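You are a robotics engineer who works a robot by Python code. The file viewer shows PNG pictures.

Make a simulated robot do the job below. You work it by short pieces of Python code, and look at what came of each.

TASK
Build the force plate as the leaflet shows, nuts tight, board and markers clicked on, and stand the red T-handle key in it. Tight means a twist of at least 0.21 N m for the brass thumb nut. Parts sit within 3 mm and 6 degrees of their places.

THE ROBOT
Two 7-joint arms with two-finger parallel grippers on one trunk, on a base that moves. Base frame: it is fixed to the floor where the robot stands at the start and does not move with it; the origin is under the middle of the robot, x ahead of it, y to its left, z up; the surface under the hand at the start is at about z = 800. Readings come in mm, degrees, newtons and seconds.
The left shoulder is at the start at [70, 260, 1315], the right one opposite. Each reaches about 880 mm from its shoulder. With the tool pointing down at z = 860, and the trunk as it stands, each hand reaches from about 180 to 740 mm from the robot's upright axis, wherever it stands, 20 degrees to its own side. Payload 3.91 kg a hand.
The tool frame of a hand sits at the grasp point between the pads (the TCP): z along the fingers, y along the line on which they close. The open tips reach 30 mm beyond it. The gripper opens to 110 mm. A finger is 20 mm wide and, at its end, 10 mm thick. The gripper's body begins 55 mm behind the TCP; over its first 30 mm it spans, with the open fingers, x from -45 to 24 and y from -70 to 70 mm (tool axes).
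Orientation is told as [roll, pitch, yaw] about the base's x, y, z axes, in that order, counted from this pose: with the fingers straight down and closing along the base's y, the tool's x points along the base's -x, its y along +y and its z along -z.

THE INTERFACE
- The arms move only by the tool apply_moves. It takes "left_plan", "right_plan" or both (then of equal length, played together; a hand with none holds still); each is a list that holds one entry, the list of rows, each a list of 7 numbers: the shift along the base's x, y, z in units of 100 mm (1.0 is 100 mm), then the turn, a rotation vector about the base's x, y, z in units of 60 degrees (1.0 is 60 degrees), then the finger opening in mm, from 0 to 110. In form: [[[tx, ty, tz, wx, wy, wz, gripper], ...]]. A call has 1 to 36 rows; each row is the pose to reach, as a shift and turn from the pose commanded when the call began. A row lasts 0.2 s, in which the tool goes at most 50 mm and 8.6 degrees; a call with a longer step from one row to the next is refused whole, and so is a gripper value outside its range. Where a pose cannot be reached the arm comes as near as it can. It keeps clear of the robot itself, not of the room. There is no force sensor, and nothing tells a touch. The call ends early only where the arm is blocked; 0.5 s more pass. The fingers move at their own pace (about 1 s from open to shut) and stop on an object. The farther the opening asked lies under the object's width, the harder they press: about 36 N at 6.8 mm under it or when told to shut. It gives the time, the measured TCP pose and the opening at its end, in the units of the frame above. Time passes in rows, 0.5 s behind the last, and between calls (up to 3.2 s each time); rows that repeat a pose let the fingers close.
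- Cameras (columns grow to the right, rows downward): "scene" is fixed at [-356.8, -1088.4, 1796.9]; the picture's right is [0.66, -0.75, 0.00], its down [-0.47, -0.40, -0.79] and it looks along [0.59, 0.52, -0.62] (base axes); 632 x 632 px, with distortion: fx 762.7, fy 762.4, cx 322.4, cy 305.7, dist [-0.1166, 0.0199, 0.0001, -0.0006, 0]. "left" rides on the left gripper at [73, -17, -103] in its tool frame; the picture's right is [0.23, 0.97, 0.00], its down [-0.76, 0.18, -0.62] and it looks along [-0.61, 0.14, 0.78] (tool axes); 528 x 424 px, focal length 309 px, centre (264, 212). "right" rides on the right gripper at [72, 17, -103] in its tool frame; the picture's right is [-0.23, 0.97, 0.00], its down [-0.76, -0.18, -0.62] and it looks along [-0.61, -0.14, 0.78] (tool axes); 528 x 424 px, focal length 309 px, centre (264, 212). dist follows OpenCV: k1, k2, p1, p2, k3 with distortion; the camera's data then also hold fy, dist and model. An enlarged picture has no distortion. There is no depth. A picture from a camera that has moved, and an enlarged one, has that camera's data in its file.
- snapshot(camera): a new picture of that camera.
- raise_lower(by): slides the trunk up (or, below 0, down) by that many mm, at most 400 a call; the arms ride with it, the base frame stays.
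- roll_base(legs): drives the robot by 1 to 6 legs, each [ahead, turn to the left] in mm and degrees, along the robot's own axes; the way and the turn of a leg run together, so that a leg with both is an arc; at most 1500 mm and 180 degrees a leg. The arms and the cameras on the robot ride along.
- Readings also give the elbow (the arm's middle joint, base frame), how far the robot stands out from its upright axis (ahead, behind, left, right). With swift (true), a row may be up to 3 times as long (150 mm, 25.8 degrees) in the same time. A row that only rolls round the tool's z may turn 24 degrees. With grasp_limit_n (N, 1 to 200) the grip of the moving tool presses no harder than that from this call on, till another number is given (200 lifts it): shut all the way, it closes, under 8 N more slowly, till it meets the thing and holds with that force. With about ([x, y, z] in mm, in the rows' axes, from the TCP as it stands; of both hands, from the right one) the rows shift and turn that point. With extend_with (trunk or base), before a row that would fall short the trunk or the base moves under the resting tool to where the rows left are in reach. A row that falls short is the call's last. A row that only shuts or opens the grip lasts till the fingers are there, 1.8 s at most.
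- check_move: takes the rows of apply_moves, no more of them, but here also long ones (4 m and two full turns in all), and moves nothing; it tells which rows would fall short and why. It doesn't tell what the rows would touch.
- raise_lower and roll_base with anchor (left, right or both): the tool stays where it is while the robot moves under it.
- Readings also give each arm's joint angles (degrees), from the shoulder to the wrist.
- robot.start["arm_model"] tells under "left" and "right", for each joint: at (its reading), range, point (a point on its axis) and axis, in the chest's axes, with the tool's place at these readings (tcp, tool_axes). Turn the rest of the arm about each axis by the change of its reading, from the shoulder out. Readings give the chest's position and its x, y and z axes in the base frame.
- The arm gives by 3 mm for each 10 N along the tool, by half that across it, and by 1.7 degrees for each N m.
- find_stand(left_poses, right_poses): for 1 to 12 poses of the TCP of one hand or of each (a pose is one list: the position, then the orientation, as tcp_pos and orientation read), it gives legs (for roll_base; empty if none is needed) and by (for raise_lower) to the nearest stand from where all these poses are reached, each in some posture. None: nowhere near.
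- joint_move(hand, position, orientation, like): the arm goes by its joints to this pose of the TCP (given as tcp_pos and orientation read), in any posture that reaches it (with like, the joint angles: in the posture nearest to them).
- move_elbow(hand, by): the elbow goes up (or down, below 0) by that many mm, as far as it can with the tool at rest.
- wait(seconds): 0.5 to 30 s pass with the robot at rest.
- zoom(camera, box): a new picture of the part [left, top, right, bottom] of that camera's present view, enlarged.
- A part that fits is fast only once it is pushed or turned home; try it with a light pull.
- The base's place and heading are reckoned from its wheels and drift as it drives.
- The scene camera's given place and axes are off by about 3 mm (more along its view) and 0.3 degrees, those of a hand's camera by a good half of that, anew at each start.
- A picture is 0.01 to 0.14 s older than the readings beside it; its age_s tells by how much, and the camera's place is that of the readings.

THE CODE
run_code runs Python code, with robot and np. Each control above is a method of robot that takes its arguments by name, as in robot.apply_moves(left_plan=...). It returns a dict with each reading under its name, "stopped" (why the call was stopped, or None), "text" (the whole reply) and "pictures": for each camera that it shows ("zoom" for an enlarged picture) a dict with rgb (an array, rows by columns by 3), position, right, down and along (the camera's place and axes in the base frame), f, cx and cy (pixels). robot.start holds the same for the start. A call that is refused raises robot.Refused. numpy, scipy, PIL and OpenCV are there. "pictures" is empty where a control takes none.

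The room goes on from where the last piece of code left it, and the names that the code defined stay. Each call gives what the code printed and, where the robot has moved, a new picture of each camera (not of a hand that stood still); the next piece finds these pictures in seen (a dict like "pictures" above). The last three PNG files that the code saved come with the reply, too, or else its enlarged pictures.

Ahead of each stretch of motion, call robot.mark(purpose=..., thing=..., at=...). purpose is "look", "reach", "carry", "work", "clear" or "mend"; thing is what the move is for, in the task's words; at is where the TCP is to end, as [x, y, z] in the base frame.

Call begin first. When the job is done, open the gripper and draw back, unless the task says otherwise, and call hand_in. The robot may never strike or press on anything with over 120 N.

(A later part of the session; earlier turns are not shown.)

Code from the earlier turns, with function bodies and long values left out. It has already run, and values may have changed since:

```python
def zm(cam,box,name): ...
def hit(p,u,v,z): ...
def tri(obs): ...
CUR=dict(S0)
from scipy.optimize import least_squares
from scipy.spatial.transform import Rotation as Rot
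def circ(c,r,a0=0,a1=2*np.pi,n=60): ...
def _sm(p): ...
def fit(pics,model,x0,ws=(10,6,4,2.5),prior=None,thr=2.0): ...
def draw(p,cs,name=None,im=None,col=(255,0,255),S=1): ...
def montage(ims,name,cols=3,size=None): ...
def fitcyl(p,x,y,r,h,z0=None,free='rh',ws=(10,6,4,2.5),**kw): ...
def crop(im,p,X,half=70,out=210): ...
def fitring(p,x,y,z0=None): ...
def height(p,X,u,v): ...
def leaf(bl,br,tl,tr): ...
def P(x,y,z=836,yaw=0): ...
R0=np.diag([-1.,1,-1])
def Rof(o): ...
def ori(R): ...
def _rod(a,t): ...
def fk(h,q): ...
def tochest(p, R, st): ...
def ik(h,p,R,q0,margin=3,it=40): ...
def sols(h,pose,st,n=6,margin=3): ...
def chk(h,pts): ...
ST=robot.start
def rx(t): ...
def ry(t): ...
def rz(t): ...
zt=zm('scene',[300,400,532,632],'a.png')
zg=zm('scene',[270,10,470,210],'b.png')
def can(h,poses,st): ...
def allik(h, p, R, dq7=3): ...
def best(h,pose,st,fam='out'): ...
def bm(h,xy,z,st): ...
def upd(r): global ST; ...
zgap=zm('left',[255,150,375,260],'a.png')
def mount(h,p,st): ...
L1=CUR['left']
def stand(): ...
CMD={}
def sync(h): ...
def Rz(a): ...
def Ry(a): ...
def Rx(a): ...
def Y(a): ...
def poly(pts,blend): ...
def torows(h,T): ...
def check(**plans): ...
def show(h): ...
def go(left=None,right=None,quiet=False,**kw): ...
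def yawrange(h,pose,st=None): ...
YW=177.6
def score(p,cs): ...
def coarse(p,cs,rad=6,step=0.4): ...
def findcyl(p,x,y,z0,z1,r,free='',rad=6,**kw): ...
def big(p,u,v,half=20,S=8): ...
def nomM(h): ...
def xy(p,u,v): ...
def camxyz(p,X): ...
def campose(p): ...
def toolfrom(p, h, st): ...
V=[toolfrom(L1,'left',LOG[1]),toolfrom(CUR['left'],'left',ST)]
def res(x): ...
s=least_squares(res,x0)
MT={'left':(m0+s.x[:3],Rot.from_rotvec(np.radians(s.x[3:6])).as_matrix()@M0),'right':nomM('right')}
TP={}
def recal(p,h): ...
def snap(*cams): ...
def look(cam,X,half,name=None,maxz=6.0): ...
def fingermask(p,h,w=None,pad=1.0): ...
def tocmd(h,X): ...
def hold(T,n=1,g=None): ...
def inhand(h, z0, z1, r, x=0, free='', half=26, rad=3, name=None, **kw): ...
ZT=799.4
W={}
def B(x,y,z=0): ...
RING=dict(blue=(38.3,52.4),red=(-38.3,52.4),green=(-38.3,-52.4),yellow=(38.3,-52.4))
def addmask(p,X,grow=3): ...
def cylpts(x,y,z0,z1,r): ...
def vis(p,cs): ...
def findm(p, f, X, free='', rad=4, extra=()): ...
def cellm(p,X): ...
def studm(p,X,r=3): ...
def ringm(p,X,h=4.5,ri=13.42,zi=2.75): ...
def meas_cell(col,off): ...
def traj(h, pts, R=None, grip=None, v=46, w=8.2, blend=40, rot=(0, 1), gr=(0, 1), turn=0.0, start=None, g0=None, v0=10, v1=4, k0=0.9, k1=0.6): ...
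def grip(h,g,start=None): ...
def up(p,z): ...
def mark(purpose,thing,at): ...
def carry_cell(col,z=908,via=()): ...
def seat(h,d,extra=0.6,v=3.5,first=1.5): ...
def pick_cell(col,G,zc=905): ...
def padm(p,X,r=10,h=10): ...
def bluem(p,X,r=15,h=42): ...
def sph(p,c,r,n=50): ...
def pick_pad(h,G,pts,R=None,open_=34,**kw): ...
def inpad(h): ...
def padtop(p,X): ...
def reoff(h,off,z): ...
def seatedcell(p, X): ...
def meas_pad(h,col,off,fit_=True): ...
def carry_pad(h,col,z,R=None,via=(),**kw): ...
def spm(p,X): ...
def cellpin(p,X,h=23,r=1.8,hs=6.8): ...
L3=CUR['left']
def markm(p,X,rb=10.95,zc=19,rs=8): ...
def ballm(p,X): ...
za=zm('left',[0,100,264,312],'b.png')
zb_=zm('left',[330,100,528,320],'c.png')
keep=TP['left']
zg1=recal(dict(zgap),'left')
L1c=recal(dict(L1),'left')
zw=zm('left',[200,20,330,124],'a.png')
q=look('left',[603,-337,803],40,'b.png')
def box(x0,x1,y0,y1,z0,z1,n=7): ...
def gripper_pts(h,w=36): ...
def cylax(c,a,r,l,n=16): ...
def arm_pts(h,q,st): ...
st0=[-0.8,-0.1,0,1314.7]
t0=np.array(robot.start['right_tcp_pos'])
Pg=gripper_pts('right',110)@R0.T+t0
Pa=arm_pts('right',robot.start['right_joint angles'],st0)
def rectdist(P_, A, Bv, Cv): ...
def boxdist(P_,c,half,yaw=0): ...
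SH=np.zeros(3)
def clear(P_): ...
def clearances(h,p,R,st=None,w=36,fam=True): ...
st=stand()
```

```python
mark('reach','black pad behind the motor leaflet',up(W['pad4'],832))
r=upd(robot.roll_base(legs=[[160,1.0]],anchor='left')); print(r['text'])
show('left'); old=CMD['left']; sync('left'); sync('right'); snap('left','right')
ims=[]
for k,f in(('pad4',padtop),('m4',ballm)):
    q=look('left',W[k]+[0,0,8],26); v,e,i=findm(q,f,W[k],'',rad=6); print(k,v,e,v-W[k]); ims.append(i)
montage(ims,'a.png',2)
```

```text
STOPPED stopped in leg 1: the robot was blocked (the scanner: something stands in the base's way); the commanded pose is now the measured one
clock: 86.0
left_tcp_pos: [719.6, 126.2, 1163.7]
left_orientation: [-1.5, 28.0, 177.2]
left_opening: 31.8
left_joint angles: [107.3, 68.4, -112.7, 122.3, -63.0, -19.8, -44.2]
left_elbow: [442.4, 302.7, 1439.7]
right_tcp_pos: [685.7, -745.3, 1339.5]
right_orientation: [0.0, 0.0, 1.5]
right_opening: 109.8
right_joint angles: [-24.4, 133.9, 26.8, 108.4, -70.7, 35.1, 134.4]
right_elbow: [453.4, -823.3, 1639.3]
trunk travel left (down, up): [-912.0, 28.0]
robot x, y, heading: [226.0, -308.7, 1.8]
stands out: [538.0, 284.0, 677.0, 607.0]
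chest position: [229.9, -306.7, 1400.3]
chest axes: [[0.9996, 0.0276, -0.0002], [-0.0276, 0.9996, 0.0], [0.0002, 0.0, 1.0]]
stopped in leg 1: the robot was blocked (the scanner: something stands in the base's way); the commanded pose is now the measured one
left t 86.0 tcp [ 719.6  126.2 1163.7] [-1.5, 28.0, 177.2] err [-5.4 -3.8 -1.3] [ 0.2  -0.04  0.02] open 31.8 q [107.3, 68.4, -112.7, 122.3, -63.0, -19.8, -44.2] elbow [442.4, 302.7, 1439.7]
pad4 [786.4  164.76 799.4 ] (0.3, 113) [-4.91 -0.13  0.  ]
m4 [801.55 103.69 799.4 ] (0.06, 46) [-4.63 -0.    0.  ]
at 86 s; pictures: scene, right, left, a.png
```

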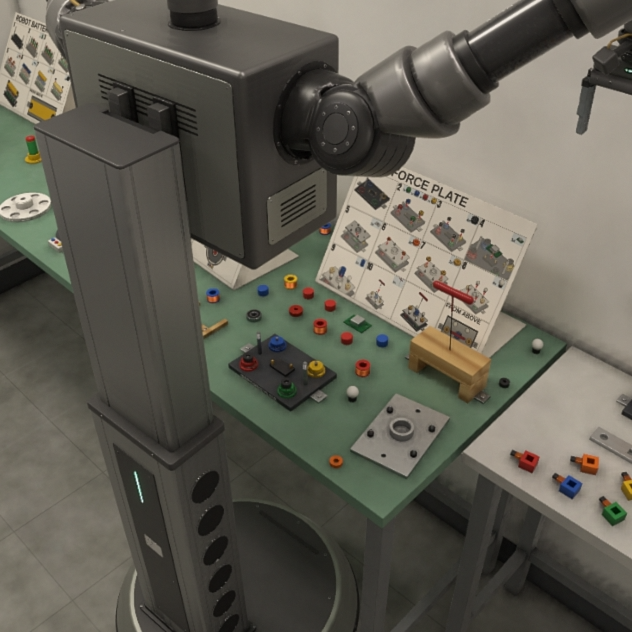

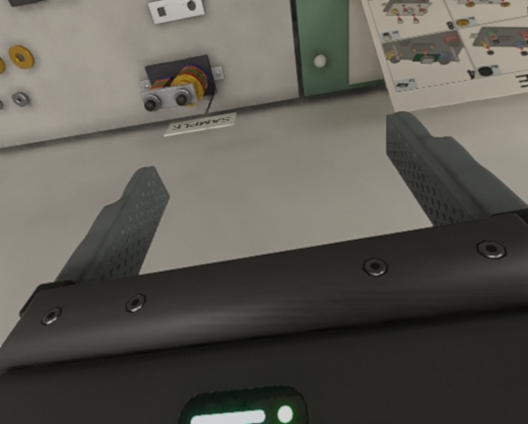

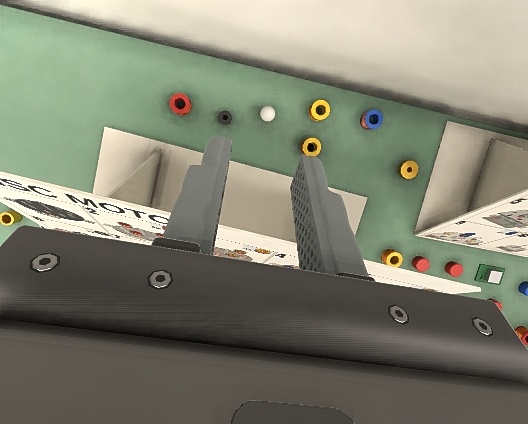

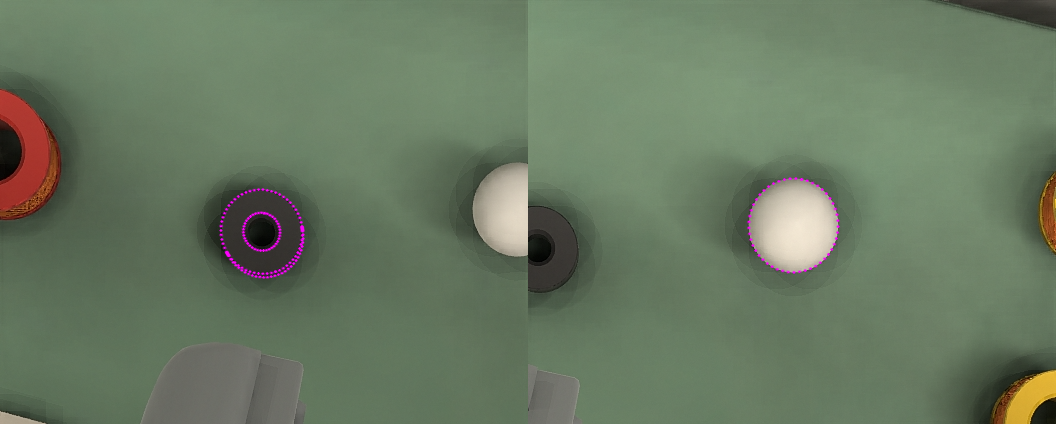

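```python
SH=np.array([-4.8,0,0]); 
def pathclear(h,T):
    cs=[clear(gripper_pts(h,g)@R.T+p) for p,R,g in T]; return {k:int(min(c[k] for c in cs)) for k in cs[0]}
G=W['pad4']+SH; G[1]=164.8
T=traj('left',[up(G,1150),up(G,905)],R=Y(267),blend=45,rot=(0,0.27),grip=36,v=35)
print(len(T),pathclear('left',T),check(left=T+traj('left',[up(G,830)],start=T[-1])))
for z in(832,905): clearances('left',up(G,z),Y(267))
```

```text
20 {'motor': 35, 'force': 287, 'wall': 25, 'key': 610, 'stand': 630, 'table': 75} every row is in reach
  gripper {'wall': 25, 'table': 2}
   [  70.   27. -141.   42.  -31.   25.   33.] 5 {'motor': 31, 'wall': 32}
   [  66.   28. -123.   35.  -44.   19.   17.] 24 {'motor': 35, 'wall': 37}
   [ 39.  23.  -1.  32. -49. -65. -63.] 29 {'motor': -1, 'wall': 34}
  gripper {'motor': 53, 'wall': 25, 'table': 75}
   [  83.   33. -143.   60.  -36.   19.   35.] 4 {'motor': 47, 'wall': 31}
   [  74.   38. -114.   54.  -55.    8.   17.] 29 {'motor': 52, 'wall': 37}
   [  75.   37. -117.   55.  -53.   10.   19.] 29 {'motor': 51, 'wall': 36}
   [ 42.  27.  -0.  40. -77. -70. -37.] 7 {'motor': 19, 'wall': 31}
at 86 s; pictures: scene
```

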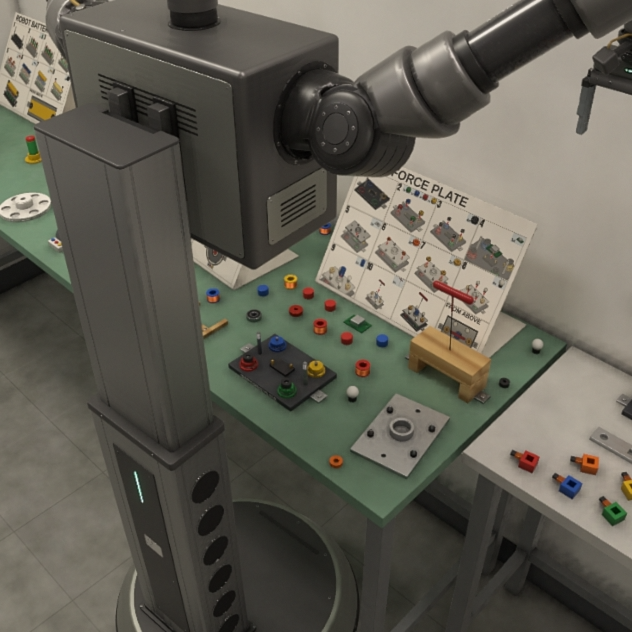

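```python
r=go(left=T); snap('left')
print({a:int(b) for a,b in clear(arm_pts('left',ST['left_joint angles'],stand())).items()})
q=fingermask(look('left',G+[0,0,8],26),'left'); v,e,i=findm(q,padtop,G,'',rad=5); print(v,e,TP['left'][0]-CMD['left'][0]); montage([i],'a.png',1)
```

```text
left t 90.3 tcp [786.4 164.9 903.6] [0.1, -0.1, -92.9] err [-0.12  0.1  -1.4 ] [-0.11 -0.09  0.1 ] open 36.0 q [75.8, 37.0, -120.3, 55.1, -50.8, 11.2, 20.6] elbow [593.2, 167.2, 1306.8]
{'motor': 50, 'force': 293, 'wall': 36, 'key': 660, 'stand': 670, 'table': 254}
[785.3  166.28 799.4 ] (0.49, 102) [-0.4   0.49 -0.99]
at 90 s; pictures: scene, left, a.png
```

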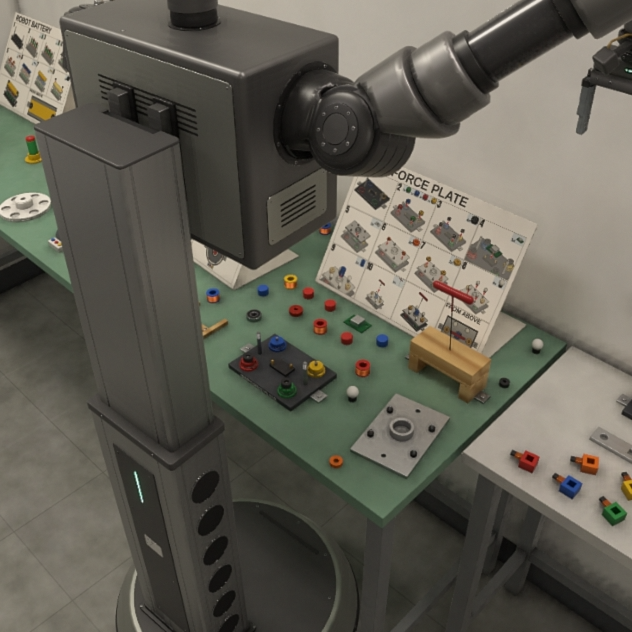

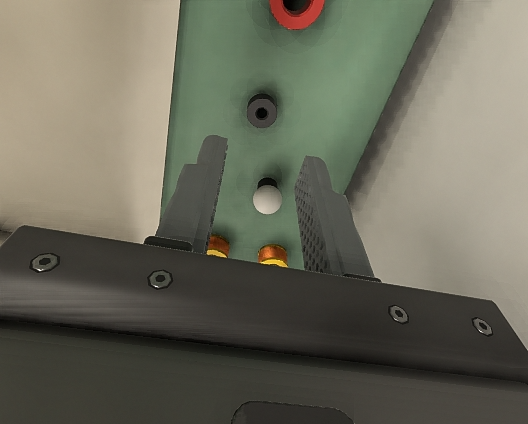

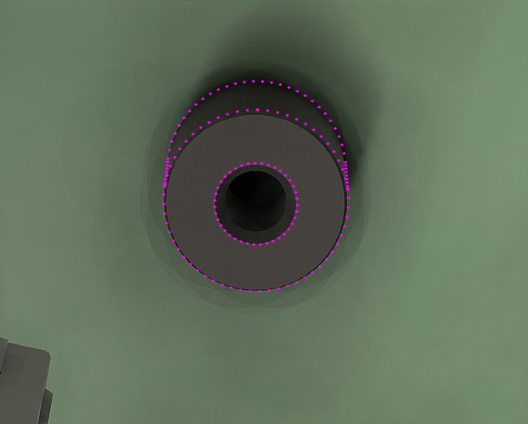

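```python
q=fingermask(look('left',W['m4']+SH+[0,0,15],26),'left'); vm,e,i=findm(q,markm,W['m4']+SH,'',rad=5); print('m4',vm,e)
G=np.array([v[0]+0.3,v[1]-0.4,ZT+33.3])
T=hold(traj('left',[up(G,880),G],v=25,blend=10),1,15)
go(left=T); snap('left'); off=inpad('left')
print({a:int(b) for a,b in clear(arm_pts('left',ST['left_joint angles'],stand())).items()})
```

```text
m4 [800.33 105.41 799.4 ] (0.19, 59)
left t 92.2 tcp [785.1 166.6 832. ] [0.2, -0.2, -92.9] err [-0.5   0.72 -0.7 ] [-0.21 -0.19  0.1 ] open 18.0 q [65.4, 28.2, -122.3, 34.8, -44.3, 19.1, 16.8] elbow [595.5, 120.3, 1244.3]
[785.19 165.45 798.98] (0.41, 68) [-1.41  0.08 33.5 ] [-0.48  1.02 -0.23]
{'motor': 34, 'force': 272, 'wall': 38, 'key': 606, 'stand': 645, 'table': 182}
at 92 s; pictures: scene, left, a.png
```

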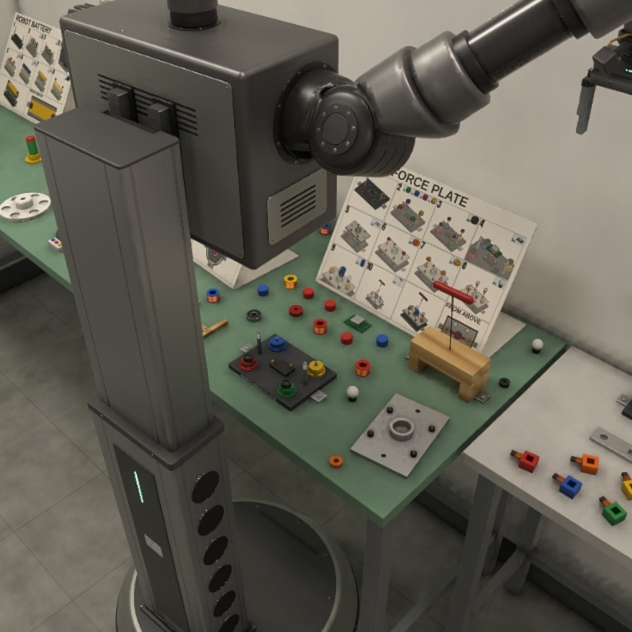

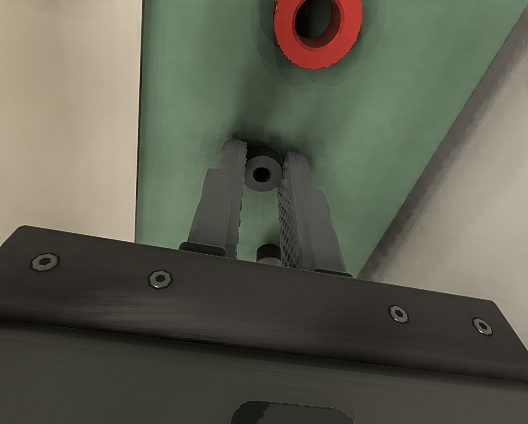

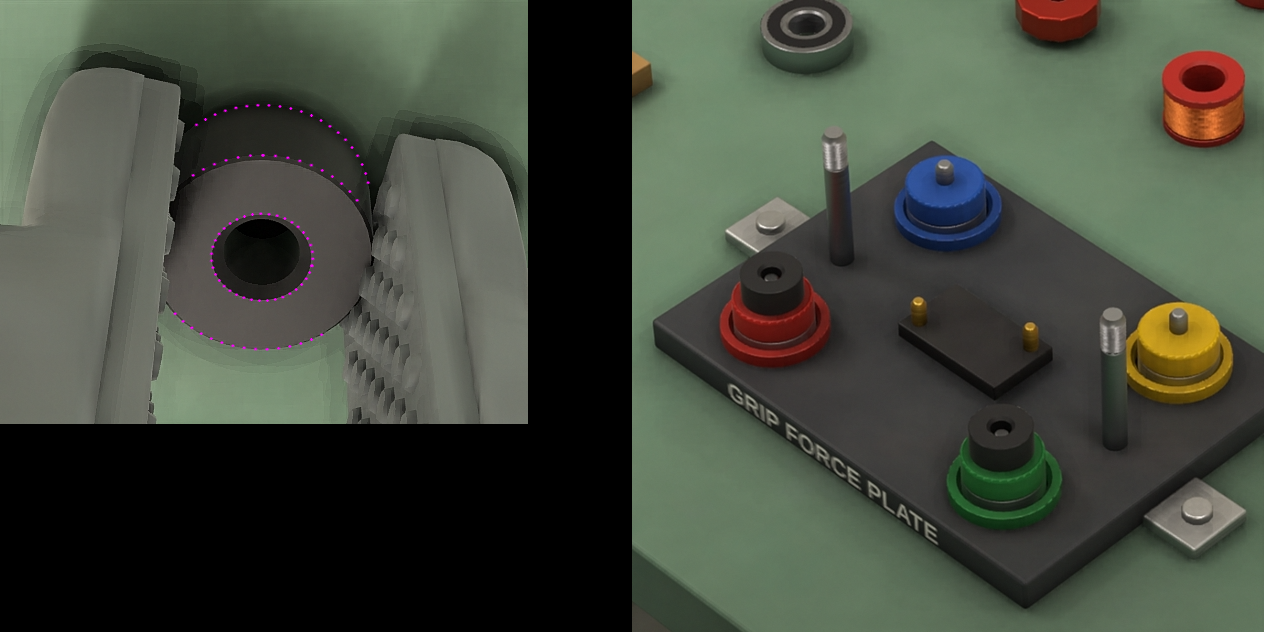

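```python
off=reoff('left',off,33.3); p0=CMD['left'][0]
T=traj('left',[up(p0,1135),[770,70,1140]],blend=30,v=40,v1=12); print(len(T),pathclear('left',T),check(left=T))
mark('carry','black pad',B(*RING['blue'],16+33))
r=go(left=T)
def ride(legs,**kw):
    s0=stand(); r=upd(robot.roll_base(legs=legs,**kw)); s1=stand(); print('stand',np.round(s1,1))
    for h in('left','right'):
        if kw.get('anchor') not in(h,'both'):
            Rr=Rz(s1[2]-s0[2]); p=Rr@(CMD[h][0]-[s0[0],s0[1],0])+[s1[0],s1[1],0]
            CMD[h]=((p+np.array(ST[h+'_tcp_pos']))/2,Rr@CMD[h][1])
        show(h)
    return r
if not r['stopped']: ride([[-140,-1.0]]); snap('left','right')
```

```text
12 {'motor': 34, 'force': 241, 'wall': 26, 'key': 584, 'stand': 619, 'table': 18} every row is in reach
left t 95.1 tcp [ 771.9   69.1 1138.8] [0.1, -0.1, -92.9] err [ 1.9 -0.9 -1.2] [-0.11 -0.09  0.1 ] open 17.8 q [104.7, 41.8, -116.5, 91.8, -73.0, 10.4, 44.5] elbow [577.2, 195.5, 1465.2]
stand [  99.3 -311.3    0.9 1403. ]
left t 96.5 tcp [ 647.1   59.2 1136.9] [-0.1, -0.2, -93.6] err [ 1.51 -0.76 -1.55] [-0.19  0.11  0.05] open 17.8 q [104.7, 41.8, -116.5, 91.6, -73.0, 10.5, 44.4] elbow [450.6, 188.0, 1468.7]
right t 96.5 tcp [ 552.1 -753.6 1337.2] [-0.1, 0.2, 1.0] err [ 0.81 -0.01 -1.15] [-0.1   0.2   0.15] open 109.8 q [-24.6, 133.8, 26.8, 108.6, -70.6, 34.9, 134.6] elbow [313.0, -831.0, 1639.3]
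at 97 s; pictures: scene, right, left
```

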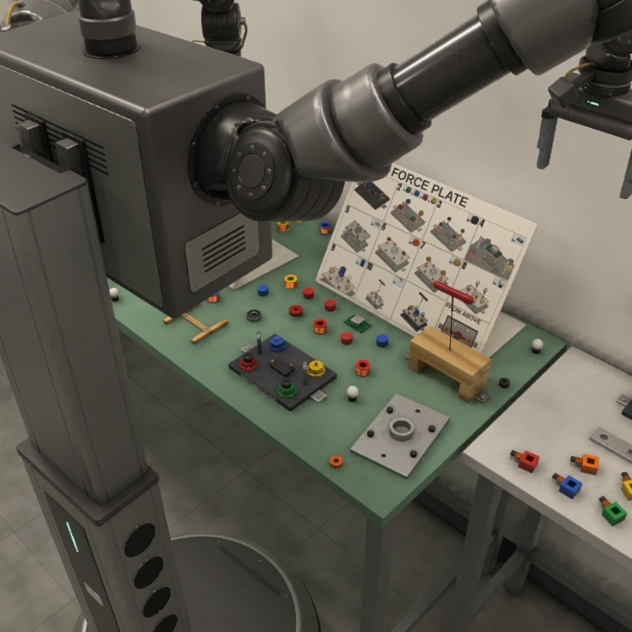

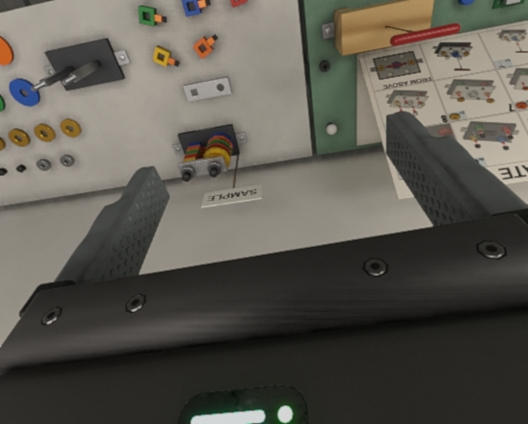

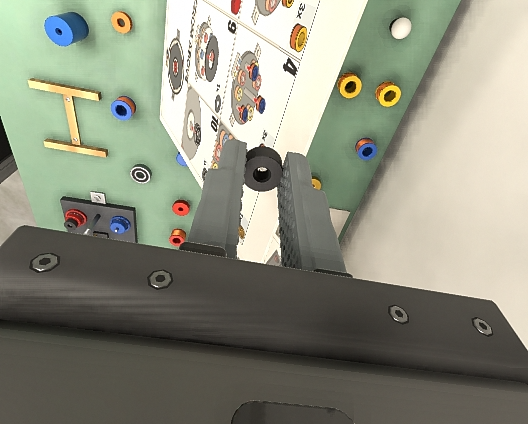

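```python
W['sp1']=np.array([472.2,53.6,ZT]); ims=[]; D=[]
for k,f,X in(('sp1',spm,W['sp1']),('cyl',bluem,W['cyl']),('m4',ballm,np.array([805.5,104.5,ZT])),('blue',seatedcell,B(*RING['blue']))):
    q=look('left',X+[0,0,10],30); v,e,i=findm(q,f,X,'',rad=8); print(k,v,e,v-X); ims.append(i); D.append(v-X)
montage(ims,'b.png',4)
```

```text
sp1 [473.2   53.43 799.4 ] (0.19, 83) [ 1.   -0.17  0.  ]
cyl [415.25  39.15 799.4 ] (0.27, 71) [0.04 0.58 0.  ]
m4 [803.61 104.99 799.4 ] (0.14, 47) [-1.89  0.49  0.  ]
blue [ 437.32 -270.67  810.9 ] (0.37, 98) [0.46 0.08 0.  ]
at 97 s; pictures: none, as the robot has not moved
```

```python
SH=np.zeros(3); H=B(*RING['blue'],16+7+4)-Y(YW)@off
T=traj('left',[[540,-90,1090],up(H,930),H],R=Y(YW),blend=[80,40],rot=(0.05,0.8)); ch=check(left=T); print(len(T),pathclear('left',T),ch)
if 'short' not in ch:
    go(left=T); snap('left'); c,g=meas_pad('left','blue',off)
```

```text
17 {'motor': 44, 'force': 183, 'wall': 174, 'key': 217, 'stand': 197, 'table': 41} every row is in reach
left t 100.4 tcp [ 436.2 -271.   870.9] [0.2, -0.1, 177.6] err [-1.95 -0.25 -0.3 ] [-0.2   0.11  0.  ] open 17.8 q [70.4, -1.9, -125.1, 96.6, -57.5, -23.1, 4.5] elbow [512.6, -79.7, 1260.1]
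pad [ 434.7  -271.07  838.18] (0.33, 69) [-1.32 -0.01 33.3 ]
cell top [ 436.34 -272.7   826.9 ] (0.21, 78) cell-pad [  1.64  -1.63 -11.28] true-cmd [-2.08 -0.33  0.28]
at 100 s; pictures: scene, right, left, a.png
```

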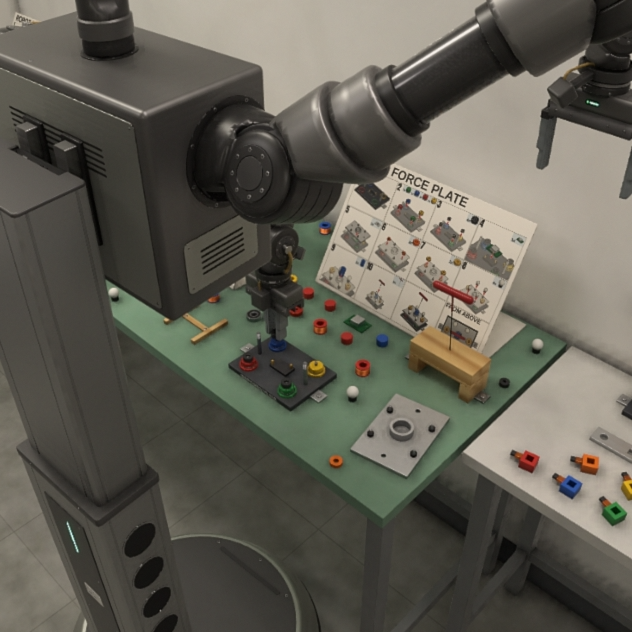

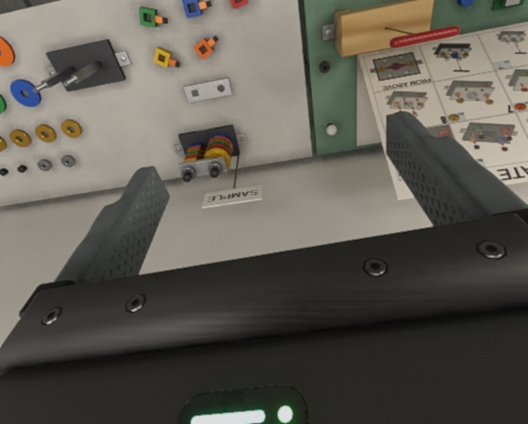

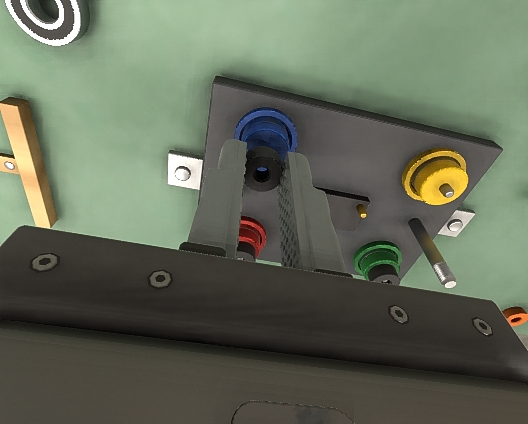

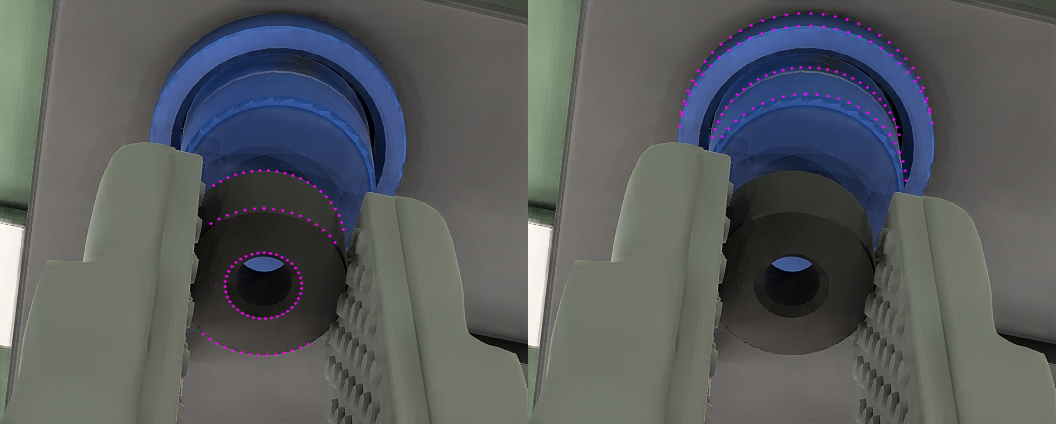

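```python
seat('left',np.array([0.8,-1.3,(g-c)[2]]),extra=0.0,v=3,first=1.8); snap('left'); c,g=meas_pad('left','blue',off)
```

```text
left t 101.6 tcp [ 436.6 -272.2  861.1] [0.2, -0.1, 177.6] err [-2.35 -0.15  1.18] [-0.2   0.11  0.  ] open 17.8 q [69.2, -2.1, -125.6, 94.4, -56.4, -23.1, 2.9] elbow [509.1, -83.8, 1250.8]
pad [ 435.53 -271.95  827.81] (0.24, 72) [-1.31  0.05 33.3 ]
cell top [ 436.52 -272.21  826.9 ] (0.14, 61) cell-pad [ 0.99 -0.26 -0.91] true-cmd [-2.06  0.14  1.18]
at 102 s; pictures: scene, left, a.png
```

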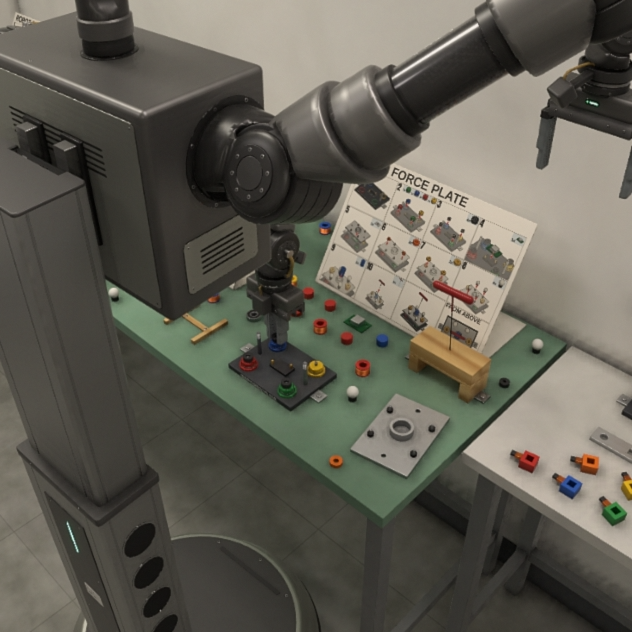

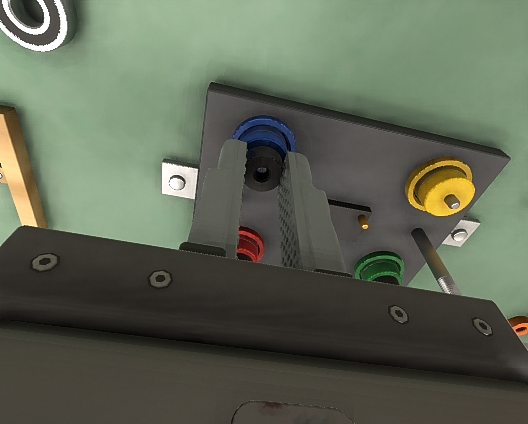

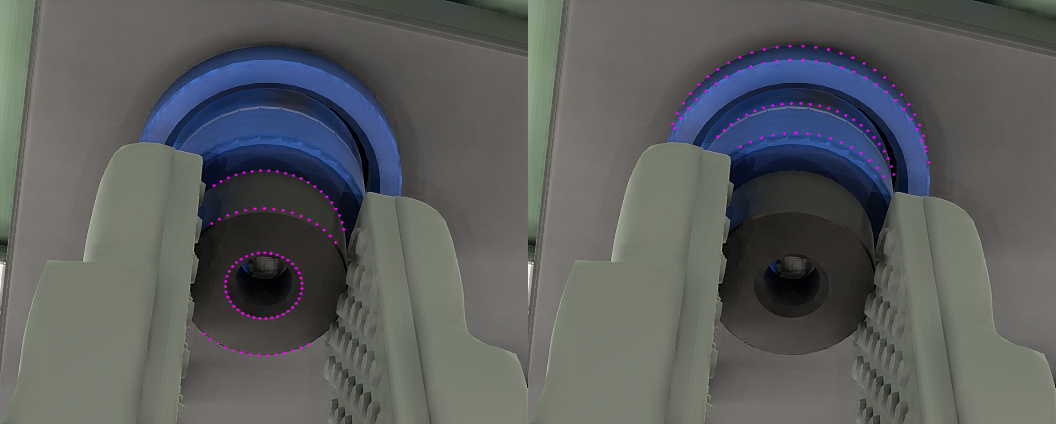

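```python
p0=CMD['left'][0]; mark('clear','black pad',up(W['sp1'],905)); go(left=grip('left',32),quiet=True)
T=traj('left',[up(p0,905),up(W['sp1'],905)],blend=30,grip=36,gr=(0.3,0.8),v1=10); print(check(left=T)); go(left=T); snap('right','scene')
ra=zm('right',[110,150,198,221],'a.png'); rb=zm('right',[350,100,438,171],'b.png')
look('scene',B(0,0,10),80,'c.png');
```

```text
every row is in reach
left t 105.1 tcp [468.1  53.9 905.3] [0.4, -0.1, 177.7] err [-4.1  0.3  0.3] [-0.4   0.12  0.1 ] open 34.9 q [75.3, 50.3, -123.1, 108.9, -49.2, -21.9, -40.2] elbow [406.1, 227.4, 1322.6]
at 105 s; pictures: scene, left, a.png, b.png, c.png
```

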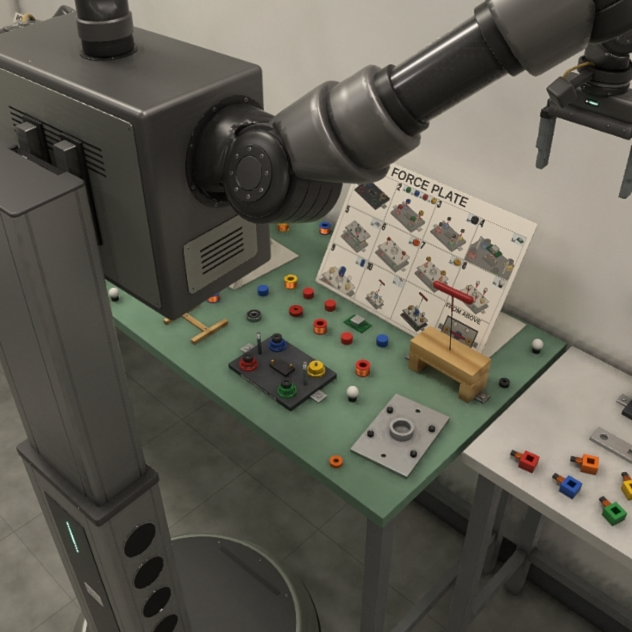

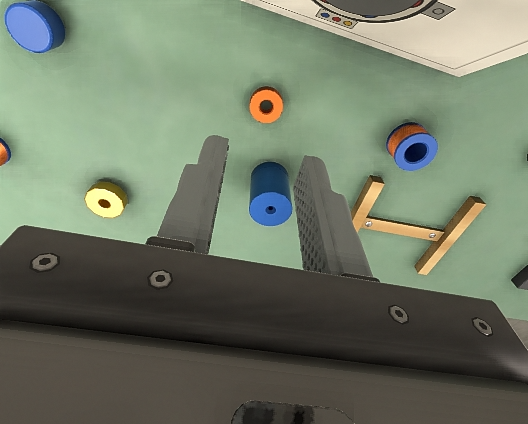

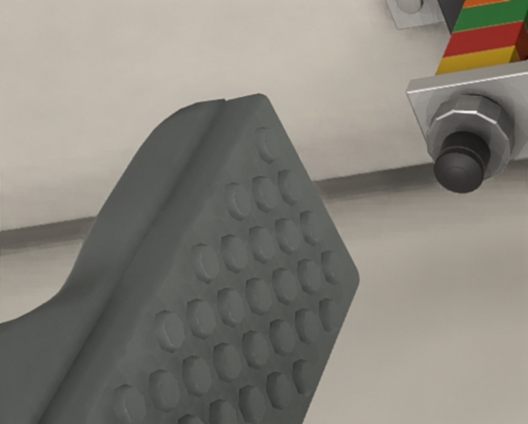

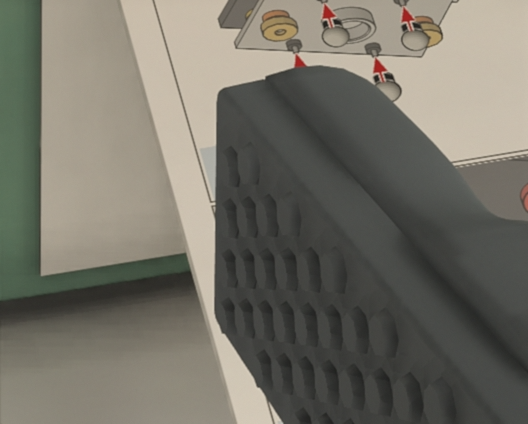

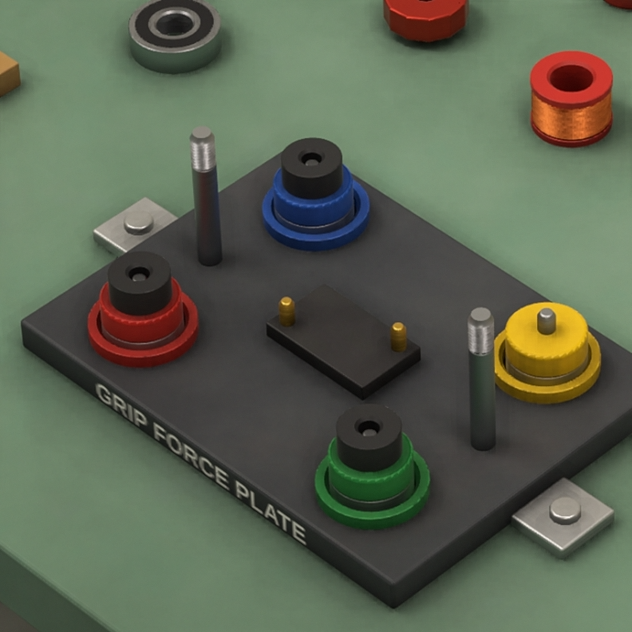

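```python
CMD['left']=(CMD['left'][0]+[-2.8,0.1,0.3],CMD['left'][1])
FOR=[(xy(ra,265,91),1,-1,109.9,2/1852),(xy(ra,361,279),-1,-1,109.9,2/1852),(xy(rb,218,90),1,1,109.9,2/1852),(xy(rb,214,316),-1,1,109.9,3/1852)]
def calR(FOR):
    m0,M0=nomM('right')
    def res(x):
        m=m0+x[:3]; M=Rot.from_rotvec(np.radians(x[3:6])).as_matrix()@M0; r=list(x[:3]/1.8)+list(x[3:6]/0.18); hw,tz,of=x[6:9]; r+=[(hw-10.0)/0.15,(tz-29.95)/0.1,(of-0.73)/0.2]
        for n,sx,sy,w,sg in FOR:
            c=M.T@(np.array([sx*hw,sy*(w/2+of),tz])-m); r+=list((c[:2]/c[2]-n)/sg)
        return np.array(r)
    s_=least_squares(res,[0,0,0,0,0,0,10,30,.7]); print(s_.x,res(s_.x),np.sqrt(np.diag(np.linalg.inv(s_.jac.T@s_.jac))))
    MT['right']=(m0+s_.x[:3],Rot.from_rotvec(np.radians(s_.x[3:6])).as_matrix()@M0)
calR(FOR); snap('right'); Rr=CUR['right']; ims=[]
for k,f,(u,v_,z) in(('pad2',padtop,(324.5,67,10)),('m3',markm,(331.5,129,19))):
    X=up(hit(Rr,u,v_,ZT+z),ZT); q=look('right',X+[0,0,8],30); v,e,i=findm(q,f,X,'',rad=5); print(k,v,e); W[k]=v; ims.append(i)
zr=zm('right',[310,0,470,128],'b.png'); recal(zr,'right'); montage(ims,'a.png',2)
for yw in(60,90,110):
    print(yw); clearances('right',up(W['pad2'],832),Y(yw))
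```

```text
[ 0.16 -1.77 -0.44 -0.02 -0.02  0.07  9.8  29.95  0.78] [ 0.09 -0.98 -0.24 -0.09 -0.09  0.4  -1.36  0.01  0.27 -0.37  0.04  0.42 -0.32 -0.22 -0.59  0.21  1.37] [0.49 0.51 0.55 0.16 0.17 0.1  0.09 0.1  0.19]
pad2 [ 649.45 -659.53  799.4 ] (0.33, 110)
m3 [ 774.21 -658.52  799.4 ] (0.14, 62)
60
  gripper {'force': 23, 'key': 37, 'stand': 4, 'table': 2}
   [  75.   24. -142.   60.  -31.   12.   81.] 4 {'force': 61, 'key': 35}
   [  64.   29. -108.   54.  -52.   -1.   59.] 32 {'force': 62, 'key': 33}
   [  65.   29. -112.   55.  -50.    0.   61.] 33 {'force': 62, 'key': 33}
   [ 31.  17.  -1.  50. -61. -73.  -7.] 23 {'force': 68, 'key': 33}
90
  gripper {'force': 10, 'key': 38, 'stand': 7, 'table': 2}
   [  75.   24. -142.   60.  -31.   12.   51.] 4 {'force': 61, 'key': 35}
   [  64.   29. -108.   54.  -52.   -1.   29.] 32 {'force': 62, 'key': 33}
   [  65.   29. -112.   55.  -50.    0.   31.] 33 {'force': 62, 'key': 33}
   [ 31.  17.  -1.  50. -61. -73. -37.] 23 {'force': 68, 'key': 33}
110
  gripper {'force': -1, 'key': 38, 'stand': 17, 'table': 2}
   [  75.   24. -142.   60.  -31.   12.   31.] 4 {'force': 61, 'key': 35}
   [  64.   29. -108.   54.  -52.   -1.    9.] 32 {'force': 62, 'key': 33}
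   [  65.   29. -112.   55.  -50.    0.   11.] 33 {'force': 62, 'key': 33}
   [ 31.  17.  -1.  50. -61. -73. -57.] 23 {'force': 68, 'key': 33}
at 105 s; pictures: b.png, a.png
```

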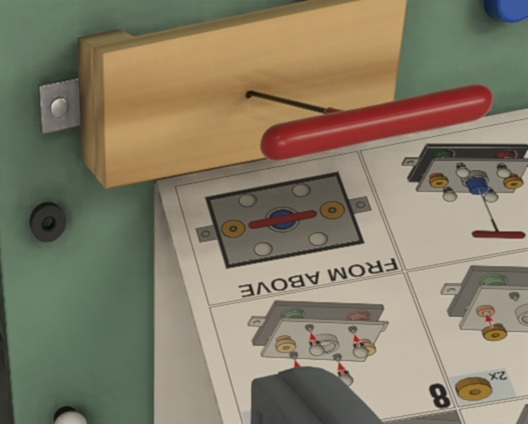

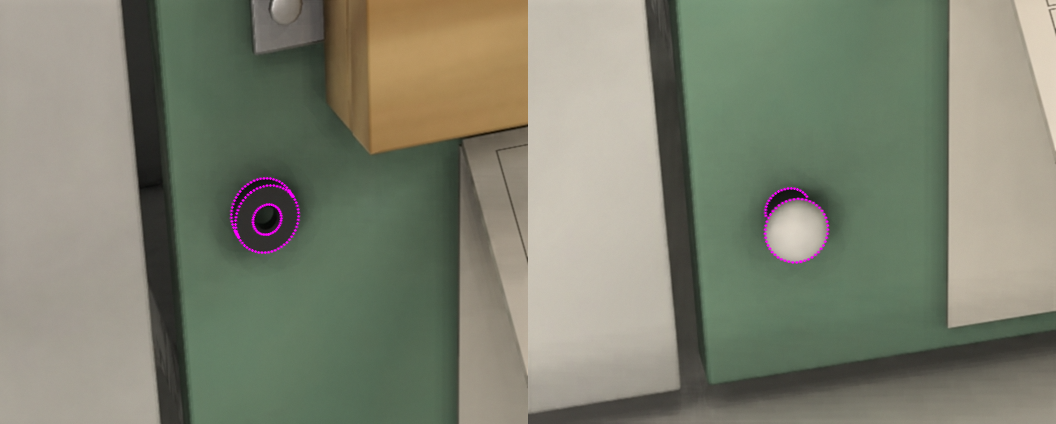

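```python
print(hit(zr,104,187,863),hit(zr,102,53,863),hit(zr,155,181,802),hit(zr,155,420,802),'hole',hit(zr,249,94,863),'handle',hit(zr,277,143,998),hit(zr,477,101,998))
cA=hit(zr,104,187,863); cB=hit(zr,102,53,863); fl=hit(zr,155,181,802)
def clear(P_):
    P_=P_-SH
    return dict(motor=rectdist(P_,np.array([515,-61,799.]),np.array([42,418,0.]),np.array([150,-16,264.])).min()-3,
      force=rectdist(P_,np.array([654,-178,799.]),np.array([fl[0]-654,fl[1]+178,0.]),np.array([151,-5,264.])).min()-3,
      wall=((879+0.047*(P_[:,1]-165))-P_[:,0]).min(),
      key=min(boxdist(P_,np.array([590,-558,998.]),np.array([10,48,10]),-3).min(),boxdist(P_,np.array([591,-560,930.]),np.array([3,3,70]),-3).min()),
      stand=boxdist(P_,np.r_[(cA+cB)[:2]/2+[3.9,75],831.],np.array([31,75,33]),-3).min(), table=(P_[:,2]-ZT).min())
for yw in(0,20,40,60,75,90,105,120,135,150,180):
    print(yw,{a:int(b) for a,b in clear(gripper_pts('right',32)@Y(yw).T+up(W['pad2'],832)).items() if b<80})
```

```text
[ 622.73 -636.52  863.  ] [ 562.54 -633.94  863.  ] [ 641.28 -596.73  802.  ] [ 787.82 -600.91  802.  ] hole [ 595.48 -563.74  863.  ] handle [ 586.94 -593.75  998.  ] [ 588.42 -519.63  998.  ]
0 {'force': -1, 'key': 31, 'stand': 14, 'table': 2}
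20 {'force': 11, 'key': 38, 'stand': 4, 'table': 2}
40 {'force': 21, 'key': 39, 'stand': 2, 'table': 2}
60 {'force': 25, 'key': 37, 'stand': 3, 'table': 2}
75 {'force': 21, 'key': 37, 'stand': 3, 'table': 2}
90 {'force': 12, 'key': 38, 'stand': 11, 'table': 2}
105 {'force': 0, 'key': 38, 'stand': 17, 'table': 2}
120 {'force': 3, 'key': 37, 'stand': 22, 'table': 2}
135 {'force': 9, 'key': 39, 'stand': 22, 'table': 2}
150 {'force': 10, 'key': 38, 'stand': 22, 'table': 2}
180 {'force': 12, 'key': 37, 'stand': 14, 'table': 2}
at 105 s; pictures: none, as the robot has not moved
```

```python
def pickq(h,p,R,q3=-118):
    pc,Rc=tochest(p,R,stand()); Q,E,W5,m=allik(h,pc,Rc,1); k=(Q[:,5]>-75)&(Q[:,2]<0)&(Q[:,1]<100)&(m>6); Q=Q[k]; return Q[np.abs(Q[:,2]-q3).argmin()]
def simjoint(h,q1):
    st=stand(); q0=np.array(ST[h+'_joint angles']); out=[]
    for f in np.linspace(0,1,11):
        q=q0+(q1-q0)*f; x,R,pts,ax=fk(h,q); x=Rz(st[2])@x+[st[0],st[1],st[3]]; R=Rz(st[2])@R
        c_=clear(np.r_[gripper_pts(h,110)@R.T+x,arm_pts(h,q,st)]); print(x.round(),R[:,2].round(2),{a:int(b) for a,b in c_.items() if b<120})
for tgt in([640,-690,1100],):
    q1=pickq('right',np.array(tgt,float),Y(90)); print(tgt,q1.round()); simjoint('right',q1)
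```

```text
[640, -690, 1100] [ 100.   46. -116.   92.  -71.    6.   47.]
[ 547. -754. 1341.] [-0. -0. -1.] {}
[ 517. -833. 1332.] [ 0.08  0.05 -1.  ] {}
[ 485. -882. 1296.] [ 0.13  0.13 -0.98] {}
[ 465. -900. 1240.] [ 0.16  0.22 -0.96] {}
[ 464. -886. 1178.] [ 0.15  0.32 -0.93] {}
[ 479. -849. 1123.] [ 0.12  0.41 -0.9 ] {}
[ 506. -798. 1084.] [ 0.07  0.45 -0.89] {}
[ 536. -747. 1062.] [ 0.    0.44 -0.9 ] {}
[ 568. -706. 1057.] [-0.05  0.36 -0.93] {'key': 84}
[ 602. -686. 1068.] [-0.06  0.21 -0.98] {'key': 69}
[ 640. -690. 1100.] [ 0. -0. -1.] {'force': 108, 'key': 96}
at 105 s; pictures: none, as the robot has not moved
```

```python
G=up(W['pad2'],832)+[0,-3,0]
mark('reach','black pad beside the key stand',G)
r=upd(robot.joint_move(hand='right',position=[640,-690,1100],orientation=[0,0,90],like=[float(a) for a in q1])); print(r['text'])
CMD['right']=(np.array([640,-690,1100.]),Y(90)); show('right')
T=traj('right',[[651,-672,960],up(G,900)],grip=32,gr=(0,0.6),blend=40); print(pathclear('right',T),check(right=T+traj('right',[G],start=T[-1])))
```

```text
clock: 109.8
left_tcp_pos: [468.4, 53.5, 905.3]
left_orientation: [0.4, -0.1, 177.7]
left_opening: 34.9
left_joint angles: [75.4, 50.3, -123.1, 109.0, -49.3, -21.9, -40.0]
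left_elbow: [402.5, 227.0, 1321.6]
right_tcp_pos: [641.5, -690.3, 1099.9]
right_orientation: [0.1, 0.1, 90.0]
right_opening: 109.8
right_joint angles: [98.9, 46.1, -113.5, 91.7, -72.8, 5.7, 46.1]
right_elbow: [451.9, -820.8, 1432.4]
trunk travel left (down, up): [-913.0, 27.0]
robot x, y, heading: [93.8, -309.5, 1.2]
stands out: [610.0, 284.0, 616.0, 594.0]
chest position: [95.7, -310.1, 1401.4]
chest axes: [[0.9999, 0.0167, -0.0002], [-0.0167, 0.9999, 0.0], [0.0002, 0.0, 1.0]]
right t 109.8 tcp [ 641.5 -690.3 1099.9] [0.1, 0.1, 90.0] err [ 1.5 -0.3 -0.1] [-0.1  0.1 -0. ] open 109.8 q [98.9, 46.1, -113.5, 91.7, -72.8, 5.7, 46.1] elbow [451.9, -820.8, 1432.4]
{'motor': 541, 'force': 22, 'wall': 126, 'key': 12, 'stand': 16, 'table': 70} every row is in reach
at 110 s; pictures: scene, right
```

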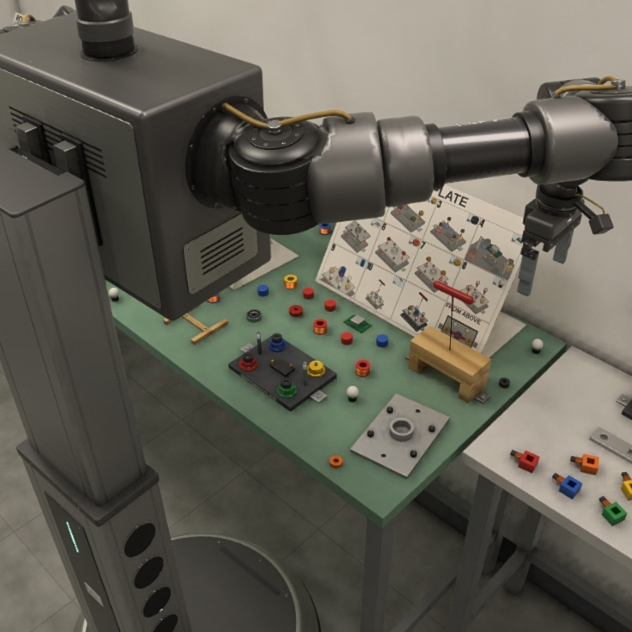

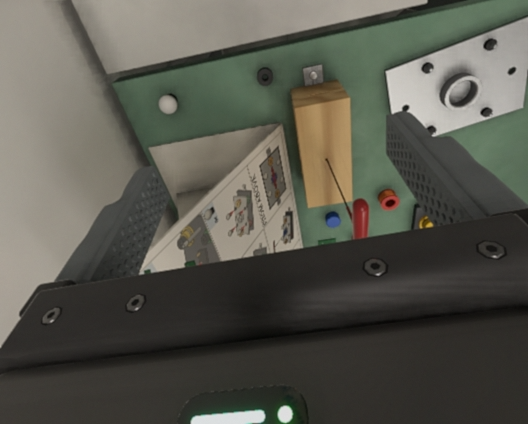

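```python
snap('right'); R2=CUR['right']; ims=[]; RO=[]
for k,f in(('pad2',padtop),('m3',markm)):
    q=look('right',W[k]+[0,0,8],30); v,e,i=findm(q,f,W[k],'',rad=5); print(k,v,e,v-W[k]); ims.append(i); RO.append((k,q,v))
zkey=look('right',[591,-562,900],70); ims.append(zkey['rgb']); zpl=look('right',[418,-590,806],110); ims.append(zpl['rgb']); montage(ims,'a.png',2)
T=traj('right',[[650,-690,1000],[650,-686,915],[649.5,-666,872]],grip=32,gr=(0,0.5),blend=30); print(pathclear('right',T))
go(right=T); snap('right')
q=fingermask(look('right',W['pad2']+[0,0,8],26),'right'); v,e,i=findm(q,padtop,W['pad2'],'z',rad=5); print(v,e,TP['right'][0]-CMD['right'][0]); v,e,i=findm(q,padtop,W['pad2'],'',rad=5); print(v,e); RO.append(('pad2',q,v))
rc=zm('right',[190,140,278,211],'b.png'); rd=zm('right',[270,115,358,186],'c.png')
```

```text
pad2 [ 649.03 -658.55  799.4 ] (0.15, 100) [-0.42  0.99  0.  ]
m3 [ 773.95 -657.66  799.4 ] (0.18, 56) [-0.27  0.85  0.  ]
{'motor': 546, 'force': 19, 'wall': 125, 'key': 27, 'stand': 18, 'table': 42}
right t 112.0 tcp [ 648.9 -666.2  872. ] [0.0, 0.1, 90.0] err [-0.6 -0.2  0. ] [-0.1  0.   0. ] open 31.7 q [71.7, 32.8, -116.4, 64.5, -50.9, 0.5, 36.6] elbow [484.6, -743.5, 1286.7]
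[ 647.73 -658.55  798.4 ] (0.14, 106) [-0.87 -0.07  0.61]
[ 647.64 -658.94  799.4 ] (0.36, 88)
at 112 s; pictures: scene, right, a.png, b.png, c.png
```

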